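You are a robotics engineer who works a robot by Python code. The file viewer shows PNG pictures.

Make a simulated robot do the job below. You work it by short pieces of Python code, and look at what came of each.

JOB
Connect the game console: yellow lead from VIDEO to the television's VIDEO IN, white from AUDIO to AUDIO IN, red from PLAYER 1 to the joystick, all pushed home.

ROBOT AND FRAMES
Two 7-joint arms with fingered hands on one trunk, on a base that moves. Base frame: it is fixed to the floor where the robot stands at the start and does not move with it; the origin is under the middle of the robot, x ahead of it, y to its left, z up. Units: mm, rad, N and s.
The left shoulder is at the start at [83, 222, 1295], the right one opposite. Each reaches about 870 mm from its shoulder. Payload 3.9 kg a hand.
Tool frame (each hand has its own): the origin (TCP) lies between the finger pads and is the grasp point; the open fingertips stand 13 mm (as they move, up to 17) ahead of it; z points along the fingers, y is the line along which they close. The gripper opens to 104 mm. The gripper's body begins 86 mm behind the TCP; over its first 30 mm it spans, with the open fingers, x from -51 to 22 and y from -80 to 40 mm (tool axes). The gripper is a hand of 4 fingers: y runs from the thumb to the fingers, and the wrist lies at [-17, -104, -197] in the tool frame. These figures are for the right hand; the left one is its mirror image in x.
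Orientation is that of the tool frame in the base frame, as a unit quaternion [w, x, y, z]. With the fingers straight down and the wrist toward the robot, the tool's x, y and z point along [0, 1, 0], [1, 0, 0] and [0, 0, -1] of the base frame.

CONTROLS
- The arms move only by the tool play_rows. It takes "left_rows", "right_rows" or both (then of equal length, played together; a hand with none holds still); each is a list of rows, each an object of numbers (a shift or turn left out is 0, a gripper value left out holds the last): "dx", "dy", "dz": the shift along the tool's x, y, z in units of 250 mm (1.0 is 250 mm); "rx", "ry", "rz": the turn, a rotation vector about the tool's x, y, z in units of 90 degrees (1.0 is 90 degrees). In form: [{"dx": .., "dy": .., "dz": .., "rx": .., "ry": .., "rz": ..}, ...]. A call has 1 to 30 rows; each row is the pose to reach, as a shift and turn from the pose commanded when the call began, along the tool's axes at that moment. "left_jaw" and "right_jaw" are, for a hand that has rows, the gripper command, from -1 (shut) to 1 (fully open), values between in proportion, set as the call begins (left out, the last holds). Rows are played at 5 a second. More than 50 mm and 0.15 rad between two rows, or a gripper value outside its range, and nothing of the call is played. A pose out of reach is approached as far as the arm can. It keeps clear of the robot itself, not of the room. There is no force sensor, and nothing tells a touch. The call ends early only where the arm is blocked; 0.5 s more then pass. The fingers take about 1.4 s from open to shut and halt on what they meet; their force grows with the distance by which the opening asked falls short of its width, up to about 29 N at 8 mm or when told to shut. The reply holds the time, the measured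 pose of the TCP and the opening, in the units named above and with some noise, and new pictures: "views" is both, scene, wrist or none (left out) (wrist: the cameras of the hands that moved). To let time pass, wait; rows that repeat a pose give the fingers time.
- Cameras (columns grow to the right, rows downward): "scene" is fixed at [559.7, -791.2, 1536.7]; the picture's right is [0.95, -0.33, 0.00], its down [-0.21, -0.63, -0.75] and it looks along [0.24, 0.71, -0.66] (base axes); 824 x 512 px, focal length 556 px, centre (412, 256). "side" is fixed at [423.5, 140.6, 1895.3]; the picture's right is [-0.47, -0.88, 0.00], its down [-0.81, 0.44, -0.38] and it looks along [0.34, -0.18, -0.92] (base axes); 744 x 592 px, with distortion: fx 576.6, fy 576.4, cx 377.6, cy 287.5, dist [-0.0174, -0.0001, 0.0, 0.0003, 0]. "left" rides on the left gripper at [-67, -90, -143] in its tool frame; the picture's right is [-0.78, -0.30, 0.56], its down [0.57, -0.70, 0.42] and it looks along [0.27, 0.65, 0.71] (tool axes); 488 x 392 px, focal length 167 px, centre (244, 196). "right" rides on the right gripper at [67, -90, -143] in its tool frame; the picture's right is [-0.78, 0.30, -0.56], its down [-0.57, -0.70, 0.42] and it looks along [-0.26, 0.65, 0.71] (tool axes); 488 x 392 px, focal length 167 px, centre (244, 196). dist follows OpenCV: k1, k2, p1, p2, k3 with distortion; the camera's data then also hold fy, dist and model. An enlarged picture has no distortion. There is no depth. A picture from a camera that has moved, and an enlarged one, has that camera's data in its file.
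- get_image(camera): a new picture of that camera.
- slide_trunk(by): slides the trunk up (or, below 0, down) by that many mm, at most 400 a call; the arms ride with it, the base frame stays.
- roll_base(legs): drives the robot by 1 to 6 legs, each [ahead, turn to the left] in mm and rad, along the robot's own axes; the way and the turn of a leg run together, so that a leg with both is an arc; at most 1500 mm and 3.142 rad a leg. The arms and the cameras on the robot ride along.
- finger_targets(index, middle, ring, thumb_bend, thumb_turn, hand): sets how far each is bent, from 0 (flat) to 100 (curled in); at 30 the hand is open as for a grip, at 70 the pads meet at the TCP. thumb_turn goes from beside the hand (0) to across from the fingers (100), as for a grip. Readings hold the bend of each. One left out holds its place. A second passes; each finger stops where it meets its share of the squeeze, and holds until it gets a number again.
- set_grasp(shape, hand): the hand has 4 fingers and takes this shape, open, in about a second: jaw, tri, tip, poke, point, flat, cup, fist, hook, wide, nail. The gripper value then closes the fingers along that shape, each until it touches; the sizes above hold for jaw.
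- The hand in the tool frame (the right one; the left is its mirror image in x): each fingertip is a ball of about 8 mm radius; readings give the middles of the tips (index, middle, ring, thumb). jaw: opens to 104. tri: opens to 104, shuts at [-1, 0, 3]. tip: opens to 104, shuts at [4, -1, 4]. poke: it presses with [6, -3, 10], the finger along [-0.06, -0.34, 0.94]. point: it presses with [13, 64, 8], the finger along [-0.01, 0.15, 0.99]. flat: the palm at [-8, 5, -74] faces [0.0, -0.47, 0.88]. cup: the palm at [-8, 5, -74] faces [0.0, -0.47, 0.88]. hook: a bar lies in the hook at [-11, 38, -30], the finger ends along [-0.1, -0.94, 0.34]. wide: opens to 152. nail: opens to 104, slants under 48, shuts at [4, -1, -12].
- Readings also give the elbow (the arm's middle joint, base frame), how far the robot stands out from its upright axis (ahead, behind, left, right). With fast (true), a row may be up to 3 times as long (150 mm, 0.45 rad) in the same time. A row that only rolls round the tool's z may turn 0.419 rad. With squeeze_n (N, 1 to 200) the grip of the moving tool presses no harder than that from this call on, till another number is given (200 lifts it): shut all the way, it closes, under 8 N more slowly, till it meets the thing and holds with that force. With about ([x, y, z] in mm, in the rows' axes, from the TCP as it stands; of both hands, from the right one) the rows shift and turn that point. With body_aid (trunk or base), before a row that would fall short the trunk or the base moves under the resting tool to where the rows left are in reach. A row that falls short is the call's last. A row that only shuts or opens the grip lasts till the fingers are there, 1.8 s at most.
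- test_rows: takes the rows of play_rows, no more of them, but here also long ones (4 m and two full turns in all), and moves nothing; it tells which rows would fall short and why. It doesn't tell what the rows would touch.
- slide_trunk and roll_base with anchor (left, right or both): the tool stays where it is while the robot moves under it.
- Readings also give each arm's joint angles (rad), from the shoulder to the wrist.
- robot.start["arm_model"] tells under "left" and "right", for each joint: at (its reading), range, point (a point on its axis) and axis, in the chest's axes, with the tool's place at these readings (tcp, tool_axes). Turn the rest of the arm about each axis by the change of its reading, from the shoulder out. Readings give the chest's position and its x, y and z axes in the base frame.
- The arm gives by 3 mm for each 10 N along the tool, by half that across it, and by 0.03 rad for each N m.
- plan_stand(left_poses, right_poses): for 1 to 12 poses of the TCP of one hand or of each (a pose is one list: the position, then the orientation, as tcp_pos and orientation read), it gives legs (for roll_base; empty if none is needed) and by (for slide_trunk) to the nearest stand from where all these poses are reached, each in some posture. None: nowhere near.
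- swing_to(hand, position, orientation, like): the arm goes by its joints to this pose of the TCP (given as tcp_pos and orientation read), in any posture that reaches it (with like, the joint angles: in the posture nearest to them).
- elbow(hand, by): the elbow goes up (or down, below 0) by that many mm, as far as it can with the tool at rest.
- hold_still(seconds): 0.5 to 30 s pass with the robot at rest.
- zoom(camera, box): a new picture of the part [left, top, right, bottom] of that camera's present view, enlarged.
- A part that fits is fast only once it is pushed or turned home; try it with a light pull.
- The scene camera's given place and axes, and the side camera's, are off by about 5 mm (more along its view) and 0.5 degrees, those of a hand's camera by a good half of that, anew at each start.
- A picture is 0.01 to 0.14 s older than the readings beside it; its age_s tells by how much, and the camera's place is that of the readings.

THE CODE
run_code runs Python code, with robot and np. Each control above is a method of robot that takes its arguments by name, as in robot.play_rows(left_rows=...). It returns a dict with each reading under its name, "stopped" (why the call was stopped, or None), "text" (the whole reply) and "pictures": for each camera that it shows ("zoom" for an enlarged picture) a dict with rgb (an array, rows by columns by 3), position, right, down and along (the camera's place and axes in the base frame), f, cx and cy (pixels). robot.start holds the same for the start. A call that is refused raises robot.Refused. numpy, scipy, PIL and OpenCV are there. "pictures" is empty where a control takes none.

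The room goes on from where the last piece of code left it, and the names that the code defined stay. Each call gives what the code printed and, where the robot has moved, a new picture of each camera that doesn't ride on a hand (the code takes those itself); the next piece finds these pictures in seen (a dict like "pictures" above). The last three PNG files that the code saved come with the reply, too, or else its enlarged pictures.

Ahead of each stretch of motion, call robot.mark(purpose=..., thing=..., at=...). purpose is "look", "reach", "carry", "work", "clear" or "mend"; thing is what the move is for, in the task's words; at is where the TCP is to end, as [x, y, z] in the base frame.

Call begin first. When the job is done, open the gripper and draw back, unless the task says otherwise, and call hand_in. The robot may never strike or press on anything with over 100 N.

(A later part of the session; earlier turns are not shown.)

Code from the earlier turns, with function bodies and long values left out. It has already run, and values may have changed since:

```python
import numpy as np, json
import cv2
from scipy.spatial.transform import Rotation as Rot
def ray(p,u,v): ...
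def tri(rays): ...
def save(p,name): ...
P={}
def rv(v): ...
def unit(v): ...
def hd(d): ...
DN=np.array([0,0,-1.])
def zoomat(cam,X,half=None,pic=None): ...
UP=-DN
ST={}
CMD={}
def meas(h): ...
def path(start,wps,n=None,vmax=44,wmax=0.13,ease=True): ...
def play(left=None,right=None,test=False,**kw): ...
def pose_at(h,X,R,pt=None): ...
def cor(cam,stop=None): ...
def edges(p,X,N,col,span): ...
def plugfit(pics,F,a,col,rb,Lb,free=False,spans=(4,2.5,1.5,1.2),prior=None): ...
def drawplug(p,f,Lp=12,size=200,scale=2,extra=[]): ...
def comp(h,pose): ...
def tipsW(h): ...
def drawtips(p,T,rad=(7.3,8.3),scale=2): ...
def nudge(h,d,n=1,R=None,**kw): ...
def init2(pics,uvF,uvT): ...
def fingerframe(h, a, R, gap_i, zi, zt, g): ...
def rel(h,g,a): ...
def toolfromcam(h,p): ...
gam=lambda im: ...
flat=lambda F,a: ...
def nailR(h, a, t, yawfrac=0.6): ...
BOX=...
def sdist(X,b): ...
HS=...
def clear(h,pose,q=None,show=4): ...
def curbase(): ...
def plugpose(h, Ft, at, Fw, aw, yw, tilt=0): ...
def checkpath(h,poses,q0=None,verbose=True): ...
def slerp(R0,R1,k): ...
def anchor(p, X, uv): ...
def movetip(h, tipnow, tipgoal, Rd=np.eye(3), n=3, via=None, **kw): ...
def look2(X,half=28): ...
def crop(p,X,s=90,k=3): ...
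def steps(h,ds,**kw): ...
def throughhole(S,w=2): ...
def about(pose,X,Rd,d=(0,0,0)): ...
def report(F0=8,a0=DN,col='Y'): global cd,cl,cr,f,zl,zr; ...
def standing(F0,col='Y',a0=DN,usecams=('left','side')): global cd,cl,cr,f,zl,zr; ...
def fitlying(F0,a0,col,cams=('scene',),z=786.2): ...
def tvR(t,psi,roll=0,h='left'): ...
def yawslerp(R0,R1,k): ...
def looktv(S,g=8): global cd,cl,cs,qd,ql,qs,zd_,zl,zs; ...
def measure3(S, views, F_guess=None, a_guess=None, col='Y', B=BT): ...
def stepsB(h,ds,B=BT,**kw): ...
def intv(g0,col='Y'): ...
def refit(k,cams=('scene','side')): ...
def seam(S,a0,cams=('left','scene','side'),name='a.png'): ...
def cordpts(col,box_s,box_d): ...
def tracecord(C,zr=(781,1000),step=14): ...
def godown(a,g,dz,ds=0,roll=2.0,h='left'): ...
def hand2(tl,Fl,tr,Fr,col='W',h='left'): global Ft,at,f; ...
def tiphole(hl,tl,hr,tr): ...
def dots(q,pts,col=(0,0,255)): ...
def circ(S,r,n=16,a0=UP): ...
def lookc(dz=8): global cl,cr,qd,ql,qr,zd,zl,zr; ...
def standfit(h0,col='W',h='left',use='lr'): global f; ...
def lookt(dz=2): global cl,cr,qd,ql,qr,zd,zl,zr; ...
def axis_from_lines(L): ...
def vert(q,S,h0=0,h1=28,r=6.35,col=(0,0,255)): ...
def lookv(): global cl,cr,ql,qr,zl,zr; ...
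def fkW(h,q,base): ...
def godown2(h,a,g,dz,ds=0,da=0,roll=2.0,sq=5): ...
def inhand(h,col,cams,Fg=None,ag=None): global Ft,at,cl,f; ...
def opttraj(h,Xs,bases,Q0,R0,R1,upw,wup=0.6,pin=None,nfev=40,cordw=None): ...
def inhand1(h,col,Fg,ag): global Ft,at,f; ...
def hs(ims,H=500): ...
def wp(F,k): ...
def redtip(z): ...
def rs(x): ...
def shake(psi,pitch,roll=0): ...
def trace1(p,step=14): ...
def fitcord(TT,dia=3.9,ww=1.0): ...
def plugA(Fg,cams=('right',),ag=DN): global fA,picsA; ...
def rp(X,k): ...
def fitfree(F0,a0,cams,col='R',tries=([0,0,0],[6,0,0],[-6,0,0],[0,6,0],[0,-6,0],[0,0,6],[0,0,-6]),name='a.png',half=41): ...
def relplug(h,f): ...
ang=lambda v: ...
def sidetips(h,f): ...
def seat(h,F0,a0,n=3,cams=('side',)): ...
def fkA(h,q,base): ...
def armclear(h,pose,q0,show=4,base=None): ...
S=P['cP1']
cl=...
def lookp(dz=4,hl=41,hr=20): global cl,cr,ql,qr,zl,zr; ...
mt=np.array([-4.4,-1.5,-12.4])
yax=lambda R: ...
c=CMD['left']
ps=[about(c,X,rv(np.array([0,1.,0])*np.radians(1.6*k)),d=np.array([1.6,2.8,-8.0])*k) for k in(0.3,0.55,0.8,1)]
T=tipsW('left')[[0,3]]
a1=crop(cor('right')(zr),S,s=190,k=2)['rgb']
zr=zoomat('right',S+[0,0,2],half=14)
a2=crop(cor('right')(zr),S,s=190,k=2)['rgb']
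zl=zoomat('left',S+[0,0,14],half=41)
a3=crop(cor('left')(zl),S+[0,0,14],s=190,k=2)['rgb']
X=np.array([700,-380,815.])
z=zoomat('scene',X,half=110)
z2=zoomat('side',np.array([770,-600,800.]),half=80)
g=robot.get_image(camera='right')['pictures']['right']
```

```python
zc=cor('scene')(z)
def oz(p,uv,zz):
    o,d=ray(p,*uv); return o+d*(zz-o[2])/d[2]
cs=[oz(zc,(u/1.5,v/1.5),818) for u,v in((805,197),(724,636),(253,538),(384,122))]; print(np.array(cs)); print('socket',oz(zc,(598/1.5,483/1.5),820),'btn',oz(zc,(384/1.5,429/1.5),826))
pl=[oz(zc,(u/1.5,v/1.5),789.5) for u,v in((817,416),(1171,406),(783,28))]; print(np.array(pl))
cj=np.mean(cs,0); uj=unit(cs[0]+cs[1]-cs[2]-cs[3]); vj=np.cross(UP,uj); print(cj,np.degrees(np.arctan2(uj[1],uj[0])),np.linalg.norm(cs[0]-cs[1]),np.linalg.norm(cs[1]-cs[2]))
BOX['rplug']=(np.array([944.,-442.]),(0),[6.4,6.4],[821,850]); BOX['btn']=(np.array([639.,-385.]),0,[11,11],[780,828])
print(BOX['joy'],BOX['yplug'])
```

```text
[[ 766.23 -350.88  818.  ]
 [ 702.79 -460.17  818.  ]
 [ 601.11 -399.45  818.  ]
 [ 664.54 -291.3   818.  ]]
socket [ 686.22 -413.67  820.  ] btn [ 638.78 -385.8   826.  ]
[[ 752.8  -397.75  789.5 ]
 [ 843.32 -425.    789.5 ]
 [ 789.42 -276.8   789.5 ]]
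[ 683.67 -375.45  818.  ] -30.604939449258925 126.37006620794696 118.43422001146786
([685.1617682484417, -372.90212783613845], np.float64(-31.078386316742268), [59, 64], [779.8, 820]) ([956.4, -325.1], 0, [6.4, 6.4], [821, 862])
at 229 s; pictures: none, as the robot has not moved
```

```python
rng=np.array([j['range'] for j in robot.start['arm_model']['left']['joints']]) if 'joints' in robot.start['arm_model']['left'] else None
print(rng if rng is not None else robot.start['arm_model']['left'])
def topR(h,th,t,pit=0):
    # fingers down, tool y heading th, index side raised by t, fingers' side pitched down by pit
    y=hd(th); R=np.c_[np.cross(y,DN),y,DN]; sg=1 if h=='left' else -1
    Rt=Rot.from_rotvec([0,np.radians(t)*sg,0]).as_matrix(); 
    if (R@Rt).T.dot(DN)[0]*sg<0: Rt=Rt.T
    Rp=Rot.from_rotvec([np.radians(pit),0,0]).as_matrix()
    if (R@Rt@Rp).T.dot(DN)[1]*pit<0: Rp=Rp.T
    return R@Rt@Rp
q0=np.array(ST['left_joint angles'])
TH=np.array([-1,-44,-15.])
for th in(-96,-80,-65):
  for t in(0,10):
    R=topR('left',th,t)
    for X in([772,-379,810],[718,-343.6,810]):
        q,e,cl_,pts=armclear('left',pose_at('left',X,R,TH),q0,show=5); print(th,t,X,np.round(R.T@DN,2),np.round(q,2),e,cl_)
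B0=dict(BOX)
BOX['joy']=([642,-371],-11.5,[59,64],[779.8,820]); BOX['ball']=([622,-335],0,[16,16],[779.8,886]); BOX['btn']=([602,-396],0,[11,11],[780,828])
print()
for th in(-100,-80,-60,-40,-20,0,20):
  for t in(22,30):
    R=topR('left',th,t,8)
    q,e,cl_,pts=armclear('left',pose_at('left',P['joy0']+[0,0,19],R,mt),q0,show=4); print(th,t,np.round(R.T@DN,2),np.round(q,2),e,cl_,np.round(pts[3]))
BOX.update(B0)
```

```text
{'at': [0.6723, 1.15838, -0.70476, 2.35131, 0.75206, -1.48475, 1.18106], 'range': [[-1.15192, 2.96706], [-0.40143, 2.56563], [-2.56563, 2.56563], [0.03491, 2.51327], [-2.86234, 2.86234], [-2.00713, 2.00713], [-3.00197, 3.00197]], 'point': [[69.8, 153.6, 0.1], [82.6, 221.8, 4.3], [117.9, 297.6, -18.6], [227.2, 461.7, -73.4], [293.3, 370.6, -62.4], [420.8, 180.4, 8.8], [453.9, 180.4, -35.1]], 'axis': [[0.0, -0.9554, -0.2955], [0.7823, -0.184, 0.5952], [-0.4072, -0.8741, 0.2649], [-0.1476, -0.2232, -0.9635], [-0.354, 0.9216, -0.1593], [-0.7387, -0.38, -0.5568], [-0.6019, 0.0, 0.7985]], 'slides': [False, False, False, False, False, False, False], 'tcp': [525.3, 163.6, -187.7], 'tool_axes': [[0.0, 1.0, 0.0], [1.0, 0.0, 0.0002], [0.0002, 0.0, -1.0]], '_ax': array([[ 0.  , -0.96, -0.3 ],
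       [ 0.78, -0.18,  0.6 ],
       [-0.41, -0.87,  0.26],
       [-0.15, -0.22, -0.96],
       [-0.35,  0.92, -0.16],
       [-0.74, -0.38, -0.56],
       [-0.6 ,  0.  ,  0.8 ]]), '_pt': array([[ 69.8, 153.6,   0.1],
       [ 82.6, 221.8,   4.3],
       [117.9, 297.6, -18.6],
       [227.2, 461.7, -73.4],
       [293.3, 370.6, -62.4],
       [420.8, 180.4,   8.8],
       [453.9, 180.4, -35.1]]), '_rg': array([[-1.15,  2.97],
       [-0.4 ,  2.57],
       [-2.57,  2.57],
       [ 0.03,  2.51],
       [-2.86,  2.86],
       [-2.01,  2.01],
       [-3.  ,  3.  ]])}
-96 0 [772, -379, 810] [0. 0. 1.] [ 1.37  0.69 -1.9   1.55  1.18 -0.26  0.44] 0 [(6, 'thIP', 'plate'), (9, 'thIP', 'joy'), (14, 'thMP', 'joy'), (20, 'iDIP', 'table'), (20, 'thIP', 'table')]
-96 0 [718, -343.6, 810] [0. 0. 1.] [ 1.15  0.82 -1.7   1.78  0.79 -0.45  0.62] 0 [(-20, 'iDIP', 'joy'), (-20, 'thIP', 'joy'), (-4, 'mPIP', 'joy'), (1, 'iPIP', 'joy'), (2, 'thbase', 'ball')]
-96 10 [772, -379, 810] [0.17 0.   0.98] [ 1.35  0.67 -1.76  1.42  1.9  -0.38 -0.2 ] 0 [(6, 'thIP', 'plate'), (9, 'thIP', 'joy'), (17, 'thMP', 'joy'), (20, 'thIP', 'table'), (22, 'iDIP', 'table')]
-96 10 [718, -343.6, 810] [0.17 0.   0.98] [ 1.35  0.79 -1.89  1.73  1.29 -0.24  0.42] 0 [(-20, 'thIP', 'joy'), (-18, 'iDIP', 'joy'), (-6, 'mPIP', 'joy'), (1, 'rDIP', 'joy'), (2, 'iPIP', 'joy')]
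-80 0 [772, -379, 810] [0. 0. 1.] [ 1.06  0.72 -1.52  1.57  0.77 -0.58  0.72] 0 [(6, 'thIP', 'plate'), (9, 'thIP', 'joy'), (14, 'thMP', 'joy'), (20, 'iDIP', 'table'), (20, 'thIP', 'table')]
-80 0 [718, -343.6, 810] [0. 0. 1.] [ 0.91  0.79 -1.45  1.8   0.55 -0.7   0.84] 0 [(-20, 'thIP', 'joy'), (-11, 'iDIP', 'joy'), (1, 'iPIP', 'joy'), (1, 'thbase', 'ball'), (7, 'mPIP', 'joy')]
-80 10 [772, -379, 810] [0.17 0.   0.98] [ 1.17  0.74 -1.64  1.53  1.13 -0.41  0.59] 0 [(6, 'thIP', 'plate'), (9, 'thIP', 'joy'), (17, 'thMP', 'joy'), (20, 'thIP', 'table'), (22, 'iDIP', 'table')]
-80 10 [718, -343.6, 810] [0.17 0.   0.98] [ 0.98  0.83 -1.51  1.77  0.79 -0.53  0.79] 0 [(-20, 'thIP', 'joy'), (-11, 'iDIP', 'joy'), (4, 'iPIP', 'joy'), (5, 'rDIP', 'joy'), (8, 'mPIP', 'joy')]
-65 0 [772, -379, 810] [0. 0. 1.] [ 0.88  0.66 -1.32  1.57  0.54 -0.8   0.92] 0 [(6, 'thIP', 'plate'), (9, 'thIP', 'joy'), (14, 'thMP', 'joy'), (20, 'iDIP', 'table'), (20, 'thIP', 'table')]
-65 0 [718, -343.6, 810] [0. 0. 1.] [ 0.76  0.73 -1.3   1.8   0.38 -0.91  1.02] 0 [(-20, 'thIP', 'joy'), (1, 'thbase', 'ball'), (5, 'iDIP', 'joy'), (8, 'thMP', 'joy'), (9, 'rDIP', 'joy')]
-65 10 [772, -379, 810] [0.17 0.   0.98] [ 0.92  0.72 -1.36  1.56  0.73 -0.63  0.91] 0 [(6, 'thIP', 'plate'), (9, 'thIP', 'joy'), (16, 'thMP', 'joy'), (20, 'thIP', 'table'), (22, 'iDIP', 'table')]
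-65 10 [718, -343.6, 810] [0.17 0.   0.98] [ 0.78  0.79 -1.31  1.79  0.52 -0.74  1.04] 0 [(-20, 'thIP', 'joy'), (5, 'iDIP', 'joy'), (6, 'rDIP', 'joy'), (8, 'thMP', 'joy'), (12, 'thbase', 'ball')]

-100 22 [0.37 0.13 0.92] [ 1.27  0.66 -1.57  1.59  1.82 -0.67 -0.03] 0 [(10, 'iDIP', 'joy'), (15, 'rPIP', 'joy'), (16, 'thIP', 'joy'), (17, 'mPIP', 'joy')] [ 774.  -33. 1168.]
-100 30 [0.5  0.12 0.86] [ 1.23  0.62 -1.5   1.45  2.05 -0.76 -0.21] 0 [(9, 'rPIP', 'joy'), (11, 'iDIP', 'joy'), (14, 'mPIP', 'joy'), (14, 'rDIP', 'joy')] [ 769.  -38. 1154.]
-80 22 [0.37 0.13 0.92] [ 1.04  0.74 -1.41  1.77  1.21 -0.67  0.63] 0 [(10, 'iDIP', 'joy'), (13, 'thIP', 'ball'), (15, 'mPIP', 'joy'), (16, 'thIP', 'joy')] [ 773.   17. 1119.]
-80 30 [0.5  0.12 0.86] [ 1.08  0.75 -1.45  1.71  1.51 -0.57  0.45] 0 [(11, 'iDIP', 'joy'), (12, 'mPIP', 'joy'), (14, 'rDIP', 'joy'), (14, 'rPIP', 'joy')] [ 776.   13. 1131.]
-60 22 [0.37 0.13 0.92] [ 0.75  0.69 -1.21  1.86  0.71 -0.87  1.08] 0 [(9, 'iDIP', 'joy'), (9, 'thIP', 'ball'), (9, 'thMP', 'ball'), (16, 'mPIP', 'joy')] [ 742.   50. 1053.]
-60 30 [0.5  0.12 0.86] [ 0.76  0.74 -1.23  1.85  0.84 -0.71  1.06] 0 [(9, 'thIP', 'ball'), (10, 'iDIP', 'joy'), (10, 'thMP', 'ball'), (13, 'mPIP', 'joy')] [ 748.   60. 1062.]
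-40 22 [0.37 0.13 0.92] [ 0.54  0.55 -1.09  1.9   0.34 -1.1   1.39] 0 [(8, 'thMP', 'ball'), (9, 'iDIP', 'joy'), (11, 'thbase', 'ball'), (15, 'thIP', 'btn')] [ 697.   59. 1000.]
-40 30 [0.5  0.12 0.86] [ 0.51  0.61 -1.08  1.91  0.38 -0.93  1.43] 0 [(5, 'thMP', 'ball'), (8, 'thbase', 'ball'), (10, 'iDIP', 'joy'), (13, 'mPIP', 'joy')] [ 699.   78. 1003.]
-20 22 [0.37 0.13 0.92] [ 0.42  0.39 -1.03  1.87  0.05 -1.32  1.65] 0 [(9, 'iDIP', 'joy'), (9, 'thIP', 'btn'), (11, 'thbase', 'ball'), (13, 'rPIP', 'joy')] [648.  48. 965.]
-20 30 [0.5  0.12 0.86] [ 0.36  0.45 -1.03  1.9   0.02 -1.15  1.72] 0 [(2, 'thbase', 'ball'), (7, 'rPIP', 'joy'), (8, 'thIP', 'btn'), (10, 'iDIP', 'joy')] [648.  72. 964.]
0 22 [0.37 0.13 0.92] [ 0.34  0.21 -1.01  1.78 -0.18 -1.52  1.88] 0 [(8, 'thIP', 'btn'), (9, 'iDIP', 'joy'), (12, 'rPIP', 'joy'), (15, 'mPIP', 'joy')] [602.  24. 945.]
0 30 [0.5  0.12 0.86] [ 0.29  0.27 -1.03  1.82 -0.24 -1.37  1.97] 0 [(6, 'rPIP', 'joy'), (7, 'thIP', 'btn'), (7, 'thbase', 'ball'), (10, 'iDIP', 'joy')] [603.  49. 942.]
20 22 [0.37 0.13 0.92] [ 0.32  0.03 -0.98  1.63 -0.35 -1.7   2.11] 0 [(6, 'palmR', 'ball'), (9, 'iDIP', 'joy'), (9, 'rDIP', 'ball'), (11, 'thIP', 'btn')] [562.  -9. 940.]
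20 30 [0.5  0.12 0.86] [ 0.27  0.09 -1.02  1.68 -0.43 -1.58  2.21] 0 [(3, 'palmR', 'ball'), (6, 'rPIP', 'joy'), (8, 'rDIP', 'ball'), (9, 'thIP', 'btn')] [563.  14. 935.]
at 229 s; pictures: none, as the robot has not moved
```

```python
def chk(h,poses,q0=None,show=3,every=1):
    q=np.array(ST[h+'_joint angles']) if q0 is None else q0
    for i,p in enumerate(poses):
        q,e,cl_,pts=armclear(h,p,q,show=show)
        if i%every==0 or i==len(poses)-1: print(i,np.round(p[0]),np.round(q,2),e,cl_)
    return q
c=CMD['left']; X=c[0]+c[1]@mt; Y=np.array([0,1.,0])
Rpush=topR('left',-72,10)
w1=about(c,X,rv(Y*np.radians(6)),d=(-15,0,11)); w2=about(c,X,rv(Y*np.radians(17)),d=(-40,14,32))
w3=pose_at('left',[866,-420,893],slerp(c[1],Rpush,0.56) if slerp.__code__.co_argcount==3 else None,mt)
w4=pose_at('left',[788,-383,848],Rpush,TH); w5=pose_at('left',[778,-381,811],Rpush,TH)
pa=path(c,[w1,w2],vmax=14,wmax=0.09); pb=path(w2,[w3,w4,w5],vmax=34,wmax=0.125)
pall=path(c,[w1,w2,w3,w4,w5],vmax=26,wmax=0.12); print(len(pa),len(pb),len(pall))
q=chk('left',pall); print(play(left=pall,test=True))
# where plug A hangs now
gA=cor('right')(g); A_,e=tri([ray(gA,280,362.5),ray(cor('side')(z2),371/1.3,598/1.3)]); print('A',A_,e,A_-meas('right')[0])
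```

```text
4 14 18
0 [ 949. -447.  848.] [ 0.97  0.58 -1.54  1.11 -0.59 -0.7   1.05] 0 [(10, 'cam', 'joy'), (15, 'thIP', 'console'), (21, 'iDIP', 'console')]
1 [ 939. -447.  854.] [ 0.98  0.61 -1.53  1.19 -0.49 -0.7   0.99] 0 [(19, 'cam', 'joy'), (22, 'thIP', 'console'), (25, 'thIP', 'rplug')]
2 [ 929. -442.  863.] [ 0.99  0.66 -1.52  1.3  -0.38 -0.7   0.94] 0 [(31, 'thIP', 'console'), (33, 'iDIP', 'rplug'), (36, 'thIP', 'rplug')]
3 [ 918. -434.  870.] [ 1.    0.72 -1.51  1.41 -0.27 -0.71  0.89] 0 [(40, 'thIP', 'console'), (41, 'iDIP', 'rplug'), (44, 'slab', 'tv')]
4 [ 909. -430.  875.] [ 1.02  0.76 -1.5   1.48 -0.15 -0.71  0.87] 0 [(47, 'cam', 'ball'), (47, 'slab', 'tv'), (47, 'thIP', 'console')]
5 [ 900. -427.  878.] [ 1.03  0.78 -1.5   1.53 -0.03 -0.71  0.85] 0 [(49, 'slab', 'tv'), (51, 'cam', 'ball'), (53, 'thIP', 'console')]
6 [ 893. -424.  881.] [ 1.06  0.8  -1.49  1.58  0.09 -0.72  0.84] 0 [(52, 'slab', 'tv'), (60, 'cam', 'ball'), (61, 'thIP', 'console')]
7 [ 885. -422.  883.] [ 1.08  0.82 -1.49  1.61  0.23 -0.73  0.83] 0 [(55, 'slab', 'tv'), (68, 'thIP', 'console'), (70, 'iDIP', 'console')]
8 [ 875. -421.  884.] [ 1.1   0.83 -1.48  1.64  0.37 -0.72  0.82] 0 [(60, 'slab', 'tv'), (74, 'iDIP', 'console'), (75, 'thIP', 'console')]
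9 [ 863. -422.  881.] [ 1.12  0.84 -1.47  1.65  0.53 -0.7   0.81] 0 [(64, 'slab', 'tv'), (78, 'iDIP', 'console'), (82, 'rPIP', 'rplug')]
10 [ 848. -422.  875.] [ 1.13  0.84 -1.46  1.65  0.68 -0.68  0.79] 0 [(66, 'slab', 'tv'), (77, 'rPIP', 'rplug'), (80, 'iDIP', 'console')]
11 [ 834. -423.  867.] [ 1.13  0.83 -1.46  1.63  0.81 -0.64  0.77] 0 [(67, 'slab', 'tv'), (74, 'rPIP', 'rplug'), (75, 'thIP', 'joy')]
12 [ 820. -424.  857.] [ 1.13  0.82 -1.46  1.62  0.92 -0.61  0.75] 0 [(61, 'thIP', 'joy'), (65, 'slab', 'tv'), (66, 'thIP', 'plate')]
13 [ 809. -425.  846.] [ 1.12  0.8  -1.46  1.6   0.99 -0.59  0.73] 0 [(48, 'thIP', 'joy'), (56, 'thIP', 'plate'), (62, 'rPIP', 'console')]
14 [ 801. -425.  835.] [ 1.1   0.79 -1.46  1.59  1.01 -0.57  0.72] 0 [(36, 'thIP', 'joy'), (46, 'thIP', 'plate'), (58, 'rPIP', 'console')]
15 [ 796. -425.  823.] [ 1.08  0.77 -1.47  1.57  0.99 -0.55  0.73] 0 [(26, 'thIP', 'joy'), (34, 'thIP', 'plate'), (46, 'thMP', 'joy')]
16 [ 792. -424.  809.] [ 1.06  0.75 -1.47  1.55  0.95 -0.54  0.75] 0 [(17, 'thIP', 'joy'), (20, 'thIP', 'plate'), (33, 'thMP', 'joy')]
17 [ 790. -423.  796.] [ 1.04  0.73 -1.48  1.53  0.92 -0.52  0.76] 0 [(7, 'thIP', 'plate'), (15, 'thIP', 'joy'), (21, 'thIP', 'table')]
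every row is in reach
left fingertips at the last pose, as now bent (base frame): [[787.0, -433.0, 809.0], [808.0, -414.0, 846.0], [826.0, -404.0, 851.0], [786.0, -408.0, 809.0]]
A [ 755.86 -604.27  655.99] [0.45, 0.45] [ -16.94    7.93 -209.71]
at 229 s; pictures: scene, side
```

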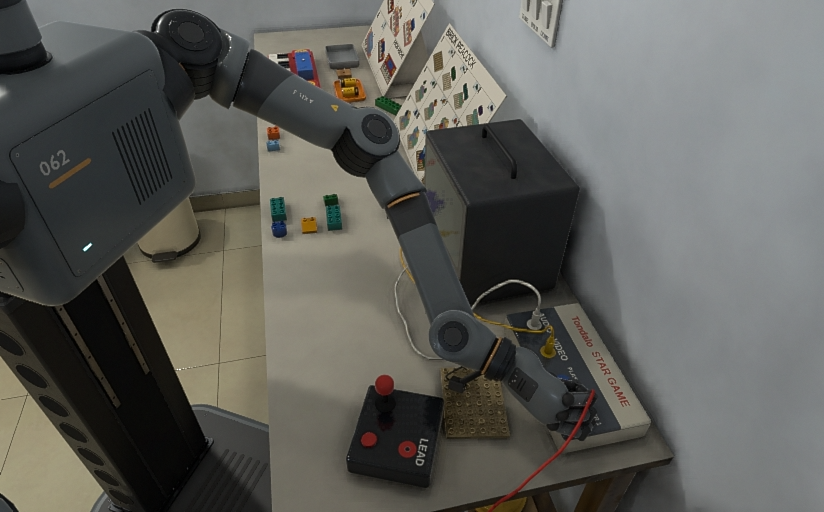

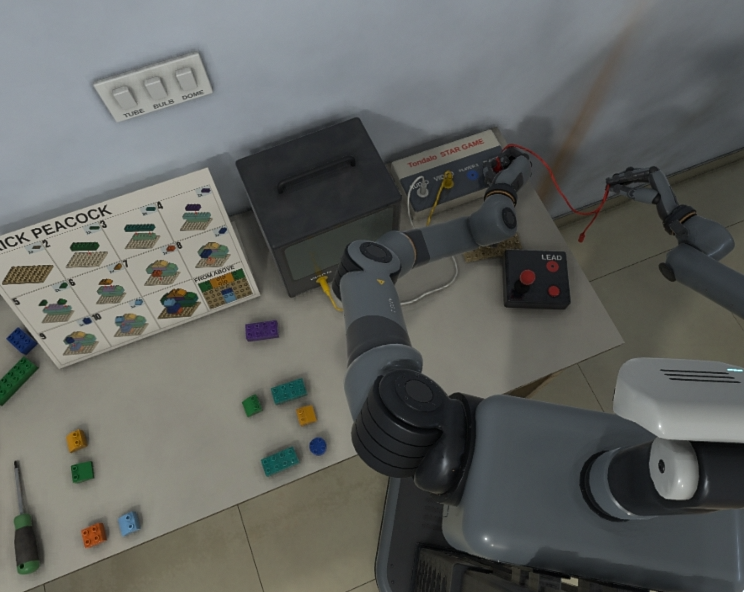

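```python
robot.mark(purpose='clear',thing='red plug at PLAYER 1',at=list(np.round(pall[4][0])))
r=play(left=[CMD['left']]+pall[:5],left_jaw=-0.6,squeeze_n=5)
seam(P['cP1'],DN,cams=('right','left','scene'))
```

```text
left t 231.1 rows 6 pos [ 907.3 -428.5  876.6] err [-1.33  1.8   2.06] rot err [-0.05  0.18  0.05] w 20.7 q [1.023, 0.761, -1.51, 1.491, -0.143, -0.716, 0.873]
at 231 s; pictures: scene, side, a.png
```

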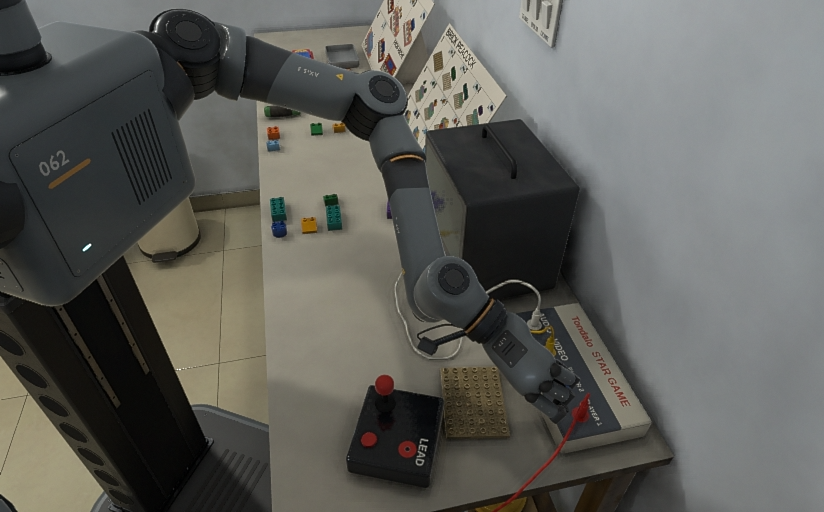

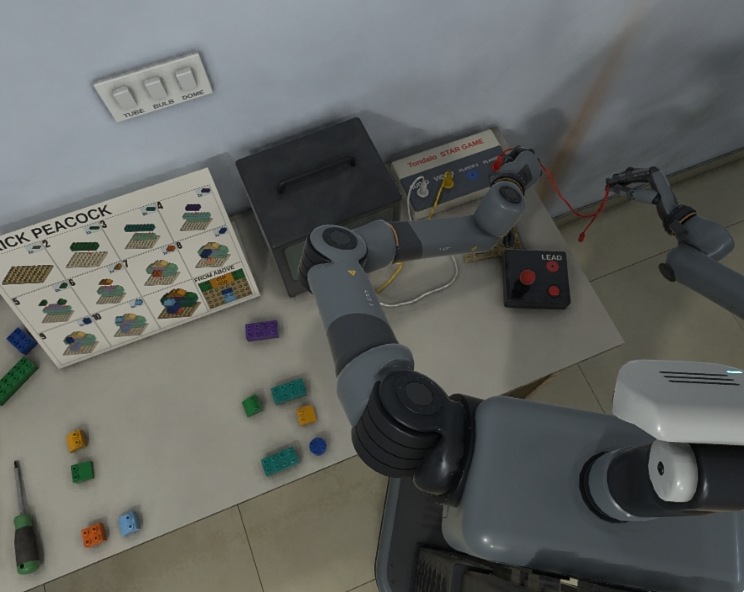

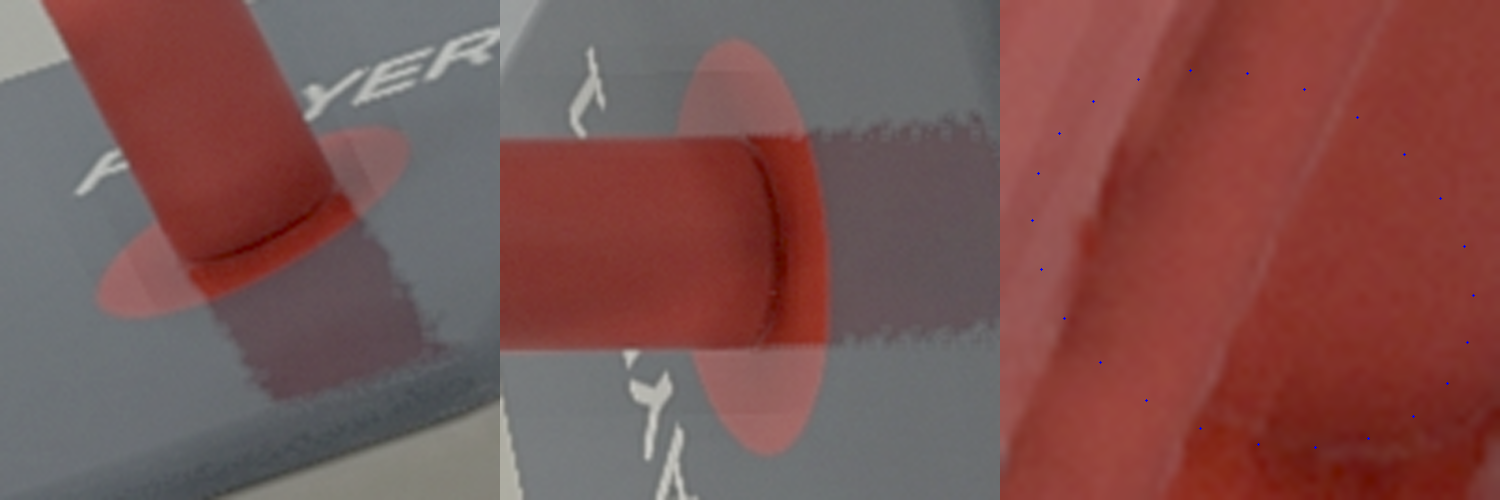

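```python
w5=pose_at('left',[776,-381,812],Rpush,TH)
robot.mark(purpose='mend',thing='joystick back to its place',at=list(np.round(pose_at('left',[718,-343.6,812],Rpush,TH)[0])))
ps=path(CMD['left'],[w3,w4,w5],vmax=30,wmax=0.125); print(len(ps))
r=play(left=ps,left_jaw=-0.88)
X=np.array([730,-380,815.])
z=zoomat('scene',X,half=110); save(cv2.resize(z['rgb'],None,fx=1.3,fy=1.3,interpolation=cv2.INTER_CUBIC),'a.png')
z3=zoomat('right',np.array([770,-400,810.]),half=60); save(cv2.resize(z3['rgb'],None,fx=2,fy=2,interpolation=cv2.INTER_CUBIC),'b.png')
```

```text
13
left t 234.1 rows 13 pos [ 787.4 -423.3  796.1] err [-0.66  0.05 -0.95] rot err [-0.13 -0.02  0.27] w 6.0 q [1.025, 0.731, -1.473, 1.534, 0.897, -0.524, 0.777]
at 234 s; pictures: scene, side, a.png, b.png
```

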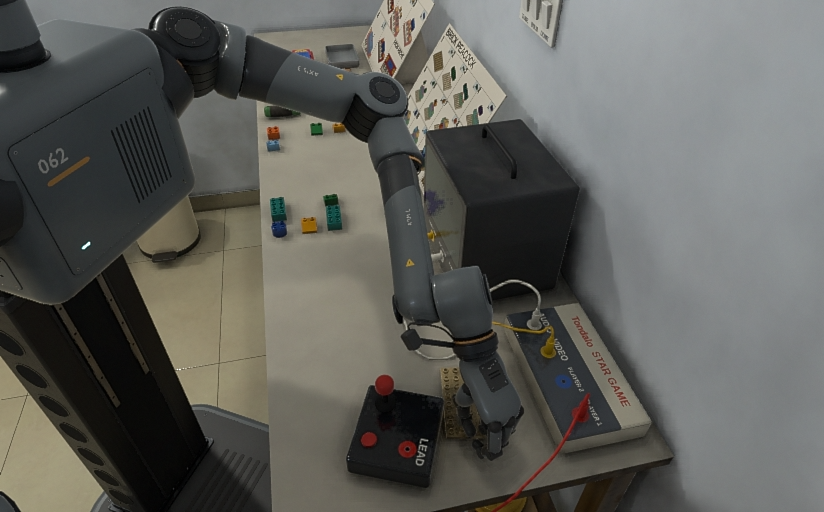

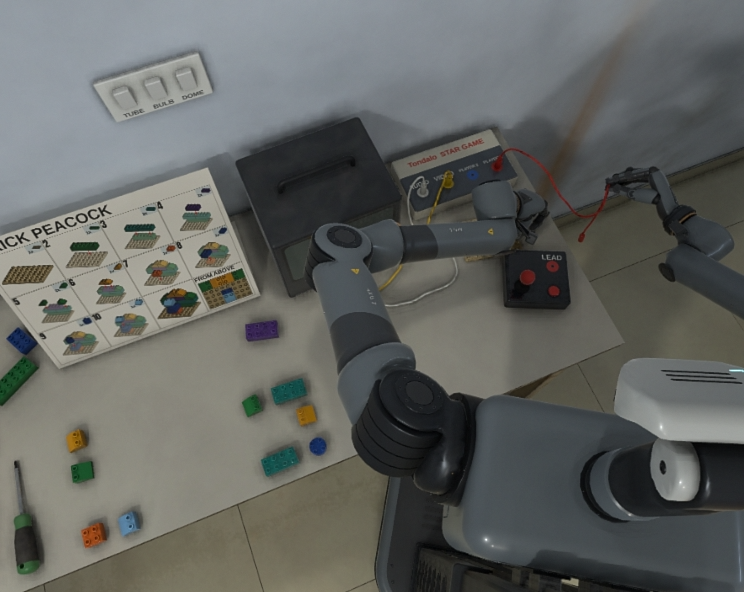

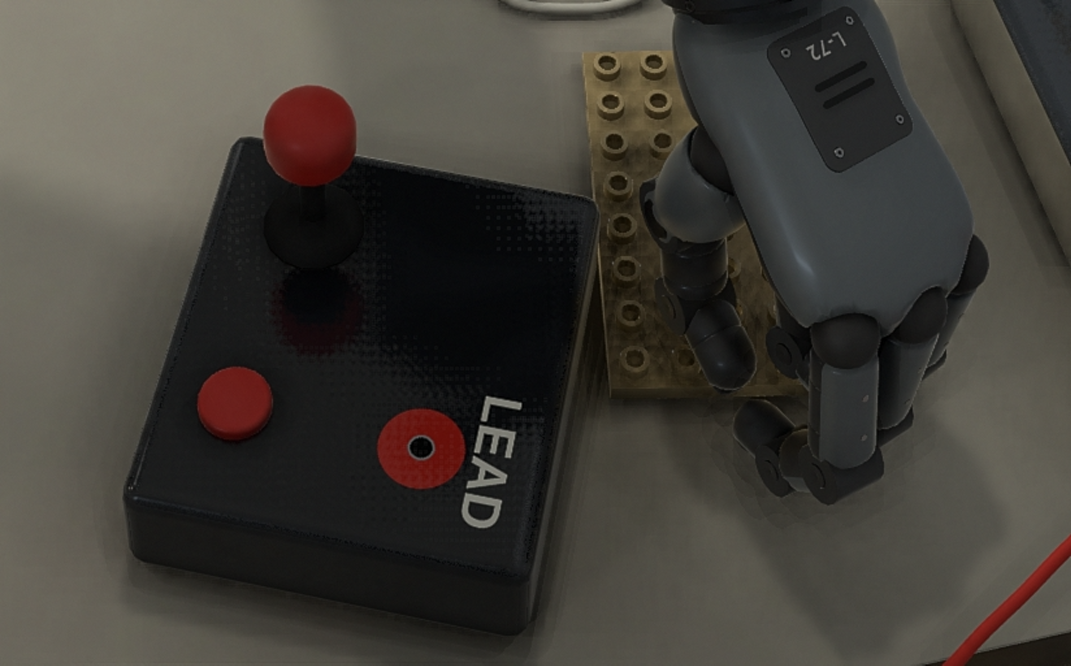

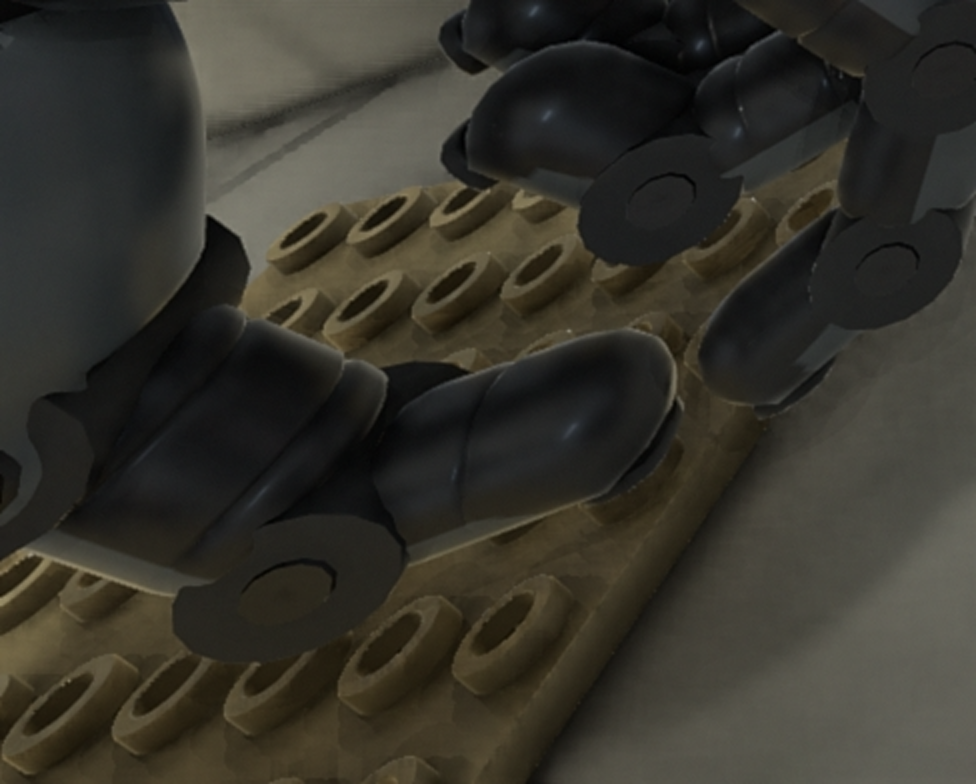

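```python
K,e=tri([ray(cor('scene')(z),671/1.3,303/1.3),ray(cor('right')(z3),290/2,592/2)]); print('IP disc',K,e)
K2,e=tri([ray(cor('scene')(z),650/1.3,205/1.3),ray(cor('right')(z3),5/2,480/2)]); print('MP disc',K2,e)
pm,Rm=meas('left'); print(Rm.T@(K-pm),Rm.T@(K2-pm))
```

```text
IP disc [ 774.21 -389.98  814.85] [0.07, 0.07]
MP disc [ 775.24 -374.93  842.37] [3.58, 3.58]
[ -5.32 -35.73 -18.18] [ -4.51 -49.64 -46.3 ]
at 234 s; pictures: none, as the robot has not moved
```

```python
c=CMD['left']
ps=path(c,[(c[0]+[-15,12,-2],c[1]),(c[0]+[-59,37.5,-3],c[1])],vmax=11)
print(len(ps)); r=play(left=ps)
z=zoomat('scene',np.array([680,-380,815.]),half=110); save(cv2.resize(z['rgb'],None,fx=1.3,fy=1.3,interpolation=cv2.INTER_CUBIC),'a.png')
```

```text
7
left t 236.0 rows 7 pos [ 728.4 -384.4  795.3] err [-0.66  1.45  1.25] rot err [-0.15  0.09  0.27] w 7.0 q [0.895, 0.827, -1.44, 1.785, 0.621, -0.616, 0.981]
at 236 s; pictures: scene, side, a.png
```

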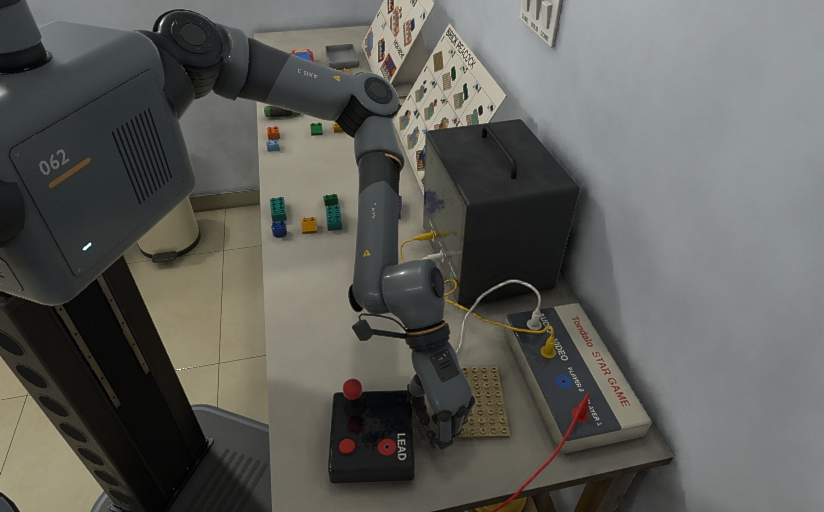

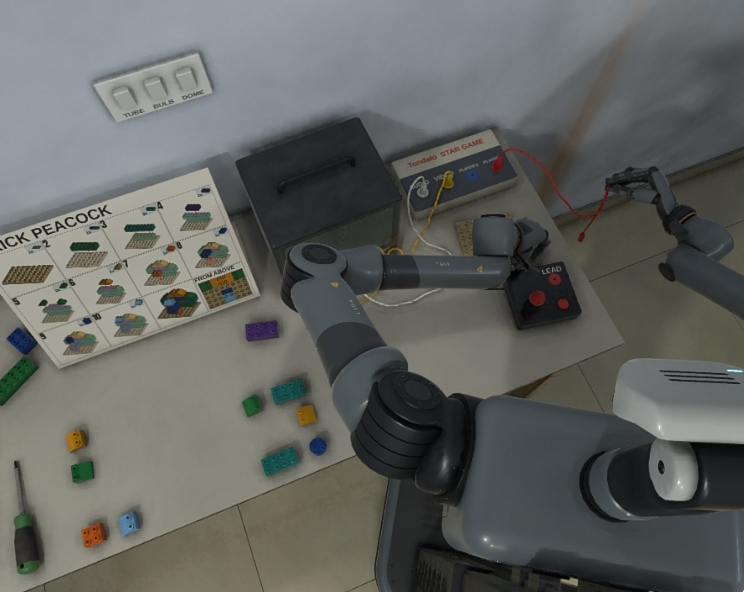

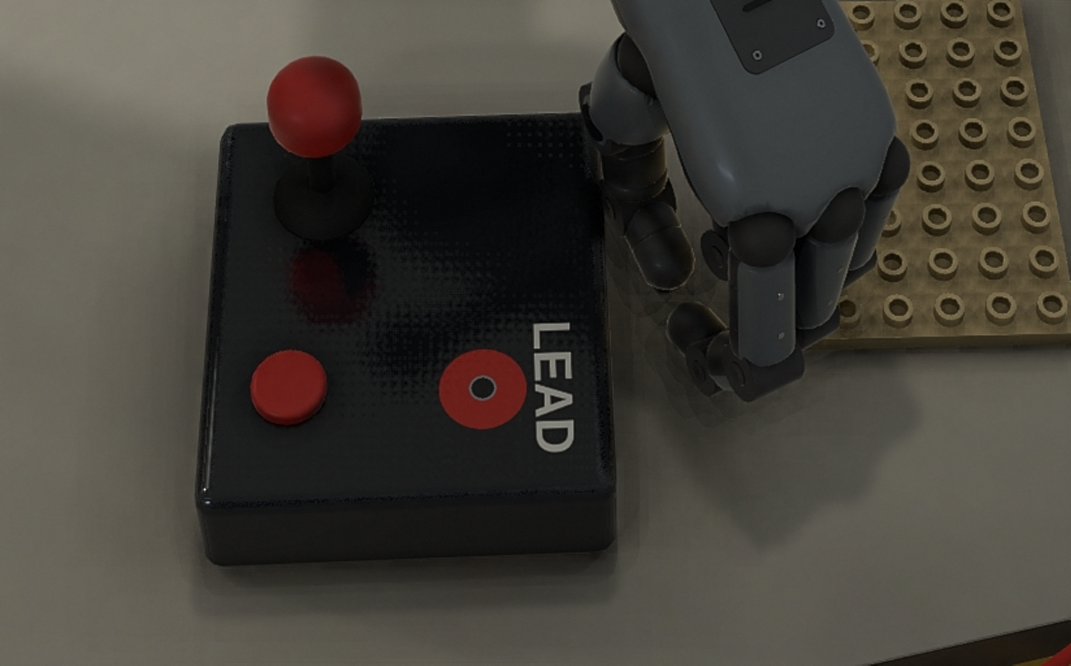

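```python
zc=cor('scene')(z)
cs=[oz(zc,(u/1.3,v/1.3),818) for u,v in((598,110),(616,490),(196,503),(224,124))]
cj=np.mean(cs,0); uj=unit(cs[0]+cs[1]-cs[2]-cs[3]); hj=np.degrees(np.arctan2(uj[1],uj[0])); print('centre',cj,hj)
P['joy']=oz(zc,(482/1.3,387/1.3),820); btn=oz(zc,(289/1.3,385/1.3),826); knob=oz(zc,(315/1.3,107/1.3),868); print(P['joy'],btn,knob)
P['joy']=refit('joy'); print(P['joy'],P['joy']-P['joy0'])
BOX['joy']=(cj[:2],hj,[59,64],[779.8,820]); BOX['ball']=(knob[:2],0,[16,16],[779.8,886]); BOX['btn']=(btn[:2],0,[11,11],[780,828])
HS['thIP']=([1,-37,-17],11)
q0=np.array(ST['left_joint angles'])
for th in(-30,-15,0):
  for t,pit in((14,4),(14,9),(20,4),(20,9)):
    R=topR('left',th,t,pit)
    q,e,cl_,pts=armclear('left',pose_at('left',P['joy']+[0,0,19],R,mt),q0,show=4); print(th,t,pit,np.round(R.T@DN,2),np.round(q,2),e,cl_,np.round(pts[3]))
# plug A axis as it hangs
zz=[cor(c_)(zoomat(c_,A_,half=41 if c_=='right' else None)) for c_ in('right','side')]
f=fitfree(A_+[0,0,-14],DN,('right','side'))
```

```text
centre [ 648.37 -364.52  818.  ] -16.319574313227584
[ 660.12 -400.87  820.  ] [ 606.92 -385.94  826.  ] [ 632.63 -325.6   868.  ]
joy moved [ 0.05 -0.47 -0.24] [0.04, 0.04]
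[ 660.17 -401.35  819.76] [ 3.69  7.5  -0.36]
-30 14 4 [0.24 0.07 0.97] [ 0.69  0.57 -1.27  1.91  0.21 -1.31  1.72] 0 [(10, 'iDIP', 'joy'), (11, 'thIP', 'btn'), (13, 'thIP', 'joy'), (15, 'thbase', 'ball')] [ 717.   35. 1024.]
-30 14 9 [0.24 0.15 0.96] [ 0.74  0.59 -1.27  1.91  0.36 -1.29  1.7 ] 0 [(7, 'iDIP', 'joy'), (14, 'thIP', 'btn'), (16, 'thIP', 'joy'), (18, 'mPIP', 'joy')] [ 728.   30. 1037.]
-30 20 4 [0.34 0.07 0.94] [ 0.62  0.6  -1.24  1.93  0.17 -1.2   1.74] 0 [(9, 'thbase', 'ball'), (11, 'iDIP', 'joy'), (11, 'thIP', 'btn'), (13, 'thIP', 'joy')] [ 712.   55. 1016.]
-30 20 9 [0.34 0.15 0.93] [ 0.68  0.63 -1.25  1.93  0.32 -1.17  1.72] 0 [(8, 'iDIP', 'joy'), (13, 'thbase', 'ball'), (14, 'thIP', 'btn'), (15, 'rPIP', 'joy')] [ 725.   50. 1030.]
-15 14 4 [0.24 0.07 0.97] [ 0.64  0.45 -1.25  1.86  0.12 -1.51  1.9 ] 0 [(8, 'thIP', 'btn'), (10, 'iDIP', 'joy'), (13, 'thIP', 'joy'), (20, 'mPIP', 'joy')] [ 694.   19. 1003.]
-15 14 9 [0.24 0.15 0.96] [ 0.68  0.49 -1.24  1.87  0.26 -1.48  1.9 ] 0 [(7, 'iDIP', 'joy'), (11, 'thIP', 'btn'), (16, 'thIP', 'joy'), (17, 'mPIP', 'joy')] [ 706.   18. 1015.]
-15 20 4 [0.34 0.07 0.94] [ 0.57  0.48 -1.22  1.89  0.04 -1.41  1.93] 0 [(8, 'thIP', 'btn'), (11, 'iDIP', 'joy'), (13, 'thIP', 'joy'), (13, 'thbase', 'ball')] [687.  39. 994.]
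-15 20 9 [0.34 0.15 0.93] [ 0.61  0.52 -1.21  1.9   0.18 -1.37  1.92] 0 [(8, 'iDIP', 'joy'), (11, 'thIP', 'btn'), (13, 'rPIP', 'joy'), (15, 'mPIP', 'joy')] [ 700.   39. 1005.]
0 14 4 [0.24 0.07 0.97] [ 0.61  0.33 -1.21  1.78  0.05 -1.69  2.07] 0 [(7, 'thIP', 'btn'), (10, 'iDIP', 'joy'), (13, 'thIP', 'joy'), (16, 'rDIP', 'ball')] [668.  -2. 987.]
0 14 9 [0.24 0.15 0.96] [ 0.63  0.37 -1.2   1.81  0.17 -1.65  2.07] 0 [(7, 'iDIP', 'joy'), (10, 'thIP', 'btn'), (16, 'thIP', 'joy'), (17, 'mPIP', 'joy')] [680.   2. 996.]
0 20 4 [0.34 0.07 0.94] [ 0.53  0.35 -1.19  1.81 -0.05 -1.6   2.1 ] 0 [(6, 'thIP', 'btn'), (11, 'iDIP', 'joy'), (13, 'thIP', 'joy'), (15, 'rDIP', 'ball')] [660.  18. 976.]
0 20 9 [0.34 0.15 0.93] [ 0.56  0.4  -1.18  1.85  0.07 -1.56  2.09] 0 [(8, 'iDIP', 'joy'), (9, 'thIP', 'btn'), (13, 'rPIP', 'joy'), (15, 'mPIP', 'joy')] [673.  22. 985.]
F [ 756.41 -607.66  641.51] a [-0.08 -0.16 -0.98] 84 [52, 51]
at 236 s; pictures: a.png
```

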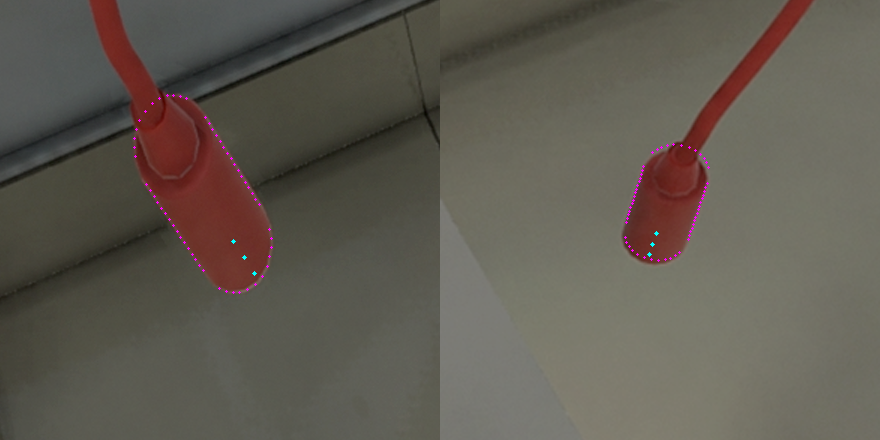

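```python
def align(a,b):
    a=unit(a); b=unit(b); v=np.cross(a,b); s=np.linalg.norm(v)
    return np.eye(3) if s<1e-9 else rv(v/s*np.arctan2(s,a@b))
def spheres(h,pose,q0):
    q,e,cl_,pts=armclear(h,pose,q0); p,R=pose; m_=np.array([1,1,1]) if h=='left' else np.array([-1,1,1])
    out=[(n,p+R@(np.array(c_)*m_),r_) for n,(c_,r_) in HS.items()]
    pts,axs=fkA(h,q,curbase()); ax=axs[5]*(1 if h=='left' else -1)
    out+=[('cap',pts[5]+ax*60,44),('elbow',pts[3],62)]+[('fore',pts[3]*k+pts[5]*(1-k),50) for k in np.linspace(0,1,5)]
    return q,out
def between(pl,pr,ql0=None,qr0=None,show=3):
    a,A=spheres('left',pl,np.array(ST['left_joint angles']) if ql0 is None else ql0); b,B=spheres('right',pr,np.array(ST['right_joint angles']) if qr0 is None else qr0)
    return sorted((round(float(np.linalg.norm(x-y)-r1-r2)),n1,n2) for n1,x,r1 in A for n2,y,r2 in B)[:show]
Rins=topR('left',-25,17,5); aT=Rins.T@DN; mT=np.array([-4.0,-1.5,-12.4]); print(aT)
aA=unit(f['a']); dA=f['F']-CMD['right'][0]; print(dA)
FA=np.array([722,-432,858.]); Rg=align(DN,aA)@Rins
grip=pose_at('left',FA-aA*21,Rg,mT); side_=unit(Rg[:,0]-aA*(aA@Rg[:,0])); stand=(grip[0]+side_*42+[0,0,4],Rg)
c=CMD['left']; cr_=CMD['right']; Rr_=cr_[1]; pr=(FA-dA,Rr_)
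pr_=path(cr_,[(np.array([780,-604,955.]),Rr_),(np.array([772,-562,1052.]),Rr_),pr],n=17)
pl_=path(c,[(c[0]+[9,-3,14],c[1]),(c[0]+[16,-3,45],slerp(c[1],Rg,0.3)),stand],n=11)
chk('left',pl_,every=2); chk('right',pr_,every=4)
print(between(stand,pr),between(grip,pr)); print(play(left=pl_,right=pr_,test=True))
```

```text
[0.29 0.08 0.95]
[ -18.59    4.34 -223.49]
0 [ 738. -389.  809.] [ 0.94  0.84 -1.44  1.79  0.68 -0.62  0.95] 0 [(6, 'thIP', 'joy'), (24, 'thMP', 'joy'), (34, 'iDIP', 'plate')]
2 [ 744. -389.  831.] [ 0.91  0.88 -1.38  1.84  0.65 -0.68  1.08] 0 [(22, 'thIP', 'joy'), (45, 'thMP', 'joy'), (50, 'iDIP', 'plate')]
4 [ 745. -389.  845.] [ 0.82  0.87 -1.29  1.89  0.53 -0.78  1.33] 0 [(33, 'thIP', 'joy'), (58, 'thMP', 'joy'), (61, 'iDIP', 'plate')]
6 [ 745. -390.  855.] [ 0.76  0.86 -1.22  1.93  0.45 -0.87  1.53] 0 [(42, 'thIP', 'joy'), (63, 'thMP', 'ball'), (65, 'thIP', 'ball')]
8 [ 743. -392.  861.] [ 0.71  0.83 -1.18  1.95  0.39 -0.96  1.68] 0 [(48, 'thIP', 'joy'), (60, 'thMP', 'ball'), (62, 'thIP', 'ball')]
10 [ 741. -393.  862.] [ 0.68  0.8  -1.15  1.95  0.34 -1.02  1.79] 0 [(49, 'thIP', 'joy'), (57, 'thMP', 'ball'), (59, 'thIP', 'ball')]
0 [ 776. -612.  877.] [ 0.93  0.89 -1.49  1.25  1.14  0.42  1.18] 0 [(104, 'thIP', 'table'), (109, 'cap', 'table'), (120, 'thMP', 'table')]
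4 [ 780. -605.  949.] [ 0.94  1.03 -1.34  1.48  1.23  0.23  1.09] 0 [(164, 'thIP', 'table'), (176, 'cap', 'table'), (180, 'thMP', 'table')]
8 [ 774. -573. 1041.] [ 0.63  0.99 -0.73  1.76  1.1  -0.22  1.01] 0 [(240, 'thIP', 'joy'), (245, 'iDIP', 'wall'), (248, 'thIP', 'table')]
12 [ 759. -508. 1074.] [ 0.46  0.87 -0.55  1.98  0.74 -0.43  1.23] 0 [(229, 'cap', 'ball'), (238, 'thIP', 'ball'), (243, 'slab', 'ball')]
16 [ 741. -436. 1081.] [ 0.34  0.75 -0.53  2.17  0.48 -0.59  1.35] 0 [(203, 'thIP', 'ball'), (206, 'cap', 'ball'), (213, 'thMP', 'ball')]
[(63, 'cam', 'thIP'), (70, 'cam', 'thMP'), (87, 'stalk', 'thIP')] [(44, 'cam', 'thMP'), (45, 'cam', 'thIP'), (60, 'stalk', 'thIP')]
every row is in reach
left fingertips at the last pose, as now bent (base frame): [[749.0, -399.0, 876.0], [754.0, -365.0, 899.0], [760.0, -345.0, 898.0], [732.0, -383.0, 876.0]]
right fingertips at the last pose, as now bent (base frame): [[746.0, -433.0, 1087.0], [745.0, -442.0, 1072.0], [735.0, -453.0, 1059.0], [738.0, -431.0, 1078.0]]
at 236 s; pictures: scene, side
```

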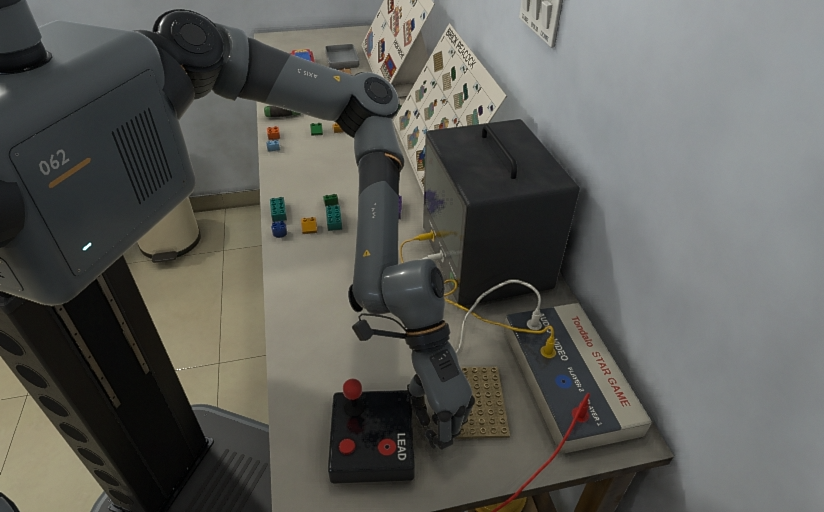

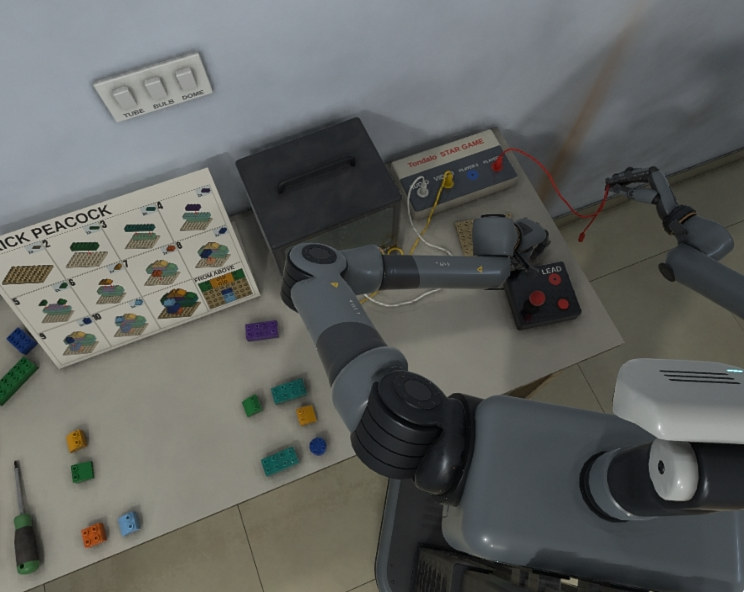

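```python
robot.mark(purpose='reach',thing='second red plug',at=list(np.round(grip[0])))
r=play(left=pl_,right=pr_)
f=fitfree(FA,aA,('scene','left','right'))
```

```text
left t 239.8 rows 17 pos [ 740.7 -392.4  864.2] err [0.16 0.9  1.92] rot err [-0.07 -0.18  0.26] w 6.8 q [0.679, 0.803, -1.159, 1.96, 0.332, -1.019, 1.801]
right t 239.8 rows 17 pos [ 738.7 -436.5 1082.5] err [-1.89 -0.16  1.01] rot err [ 0.11 -0.33  0.29] w 0.0 q [0.33, 0.754, -0.529, 2.178, 0.483, -0.585, 1.347]
F [ 723.08 -427.78  849.15] a [-0.13 -0.14 -0.98] 54 [0, 43, 53]
at 242 s; pictures: scene, side, a.png
```

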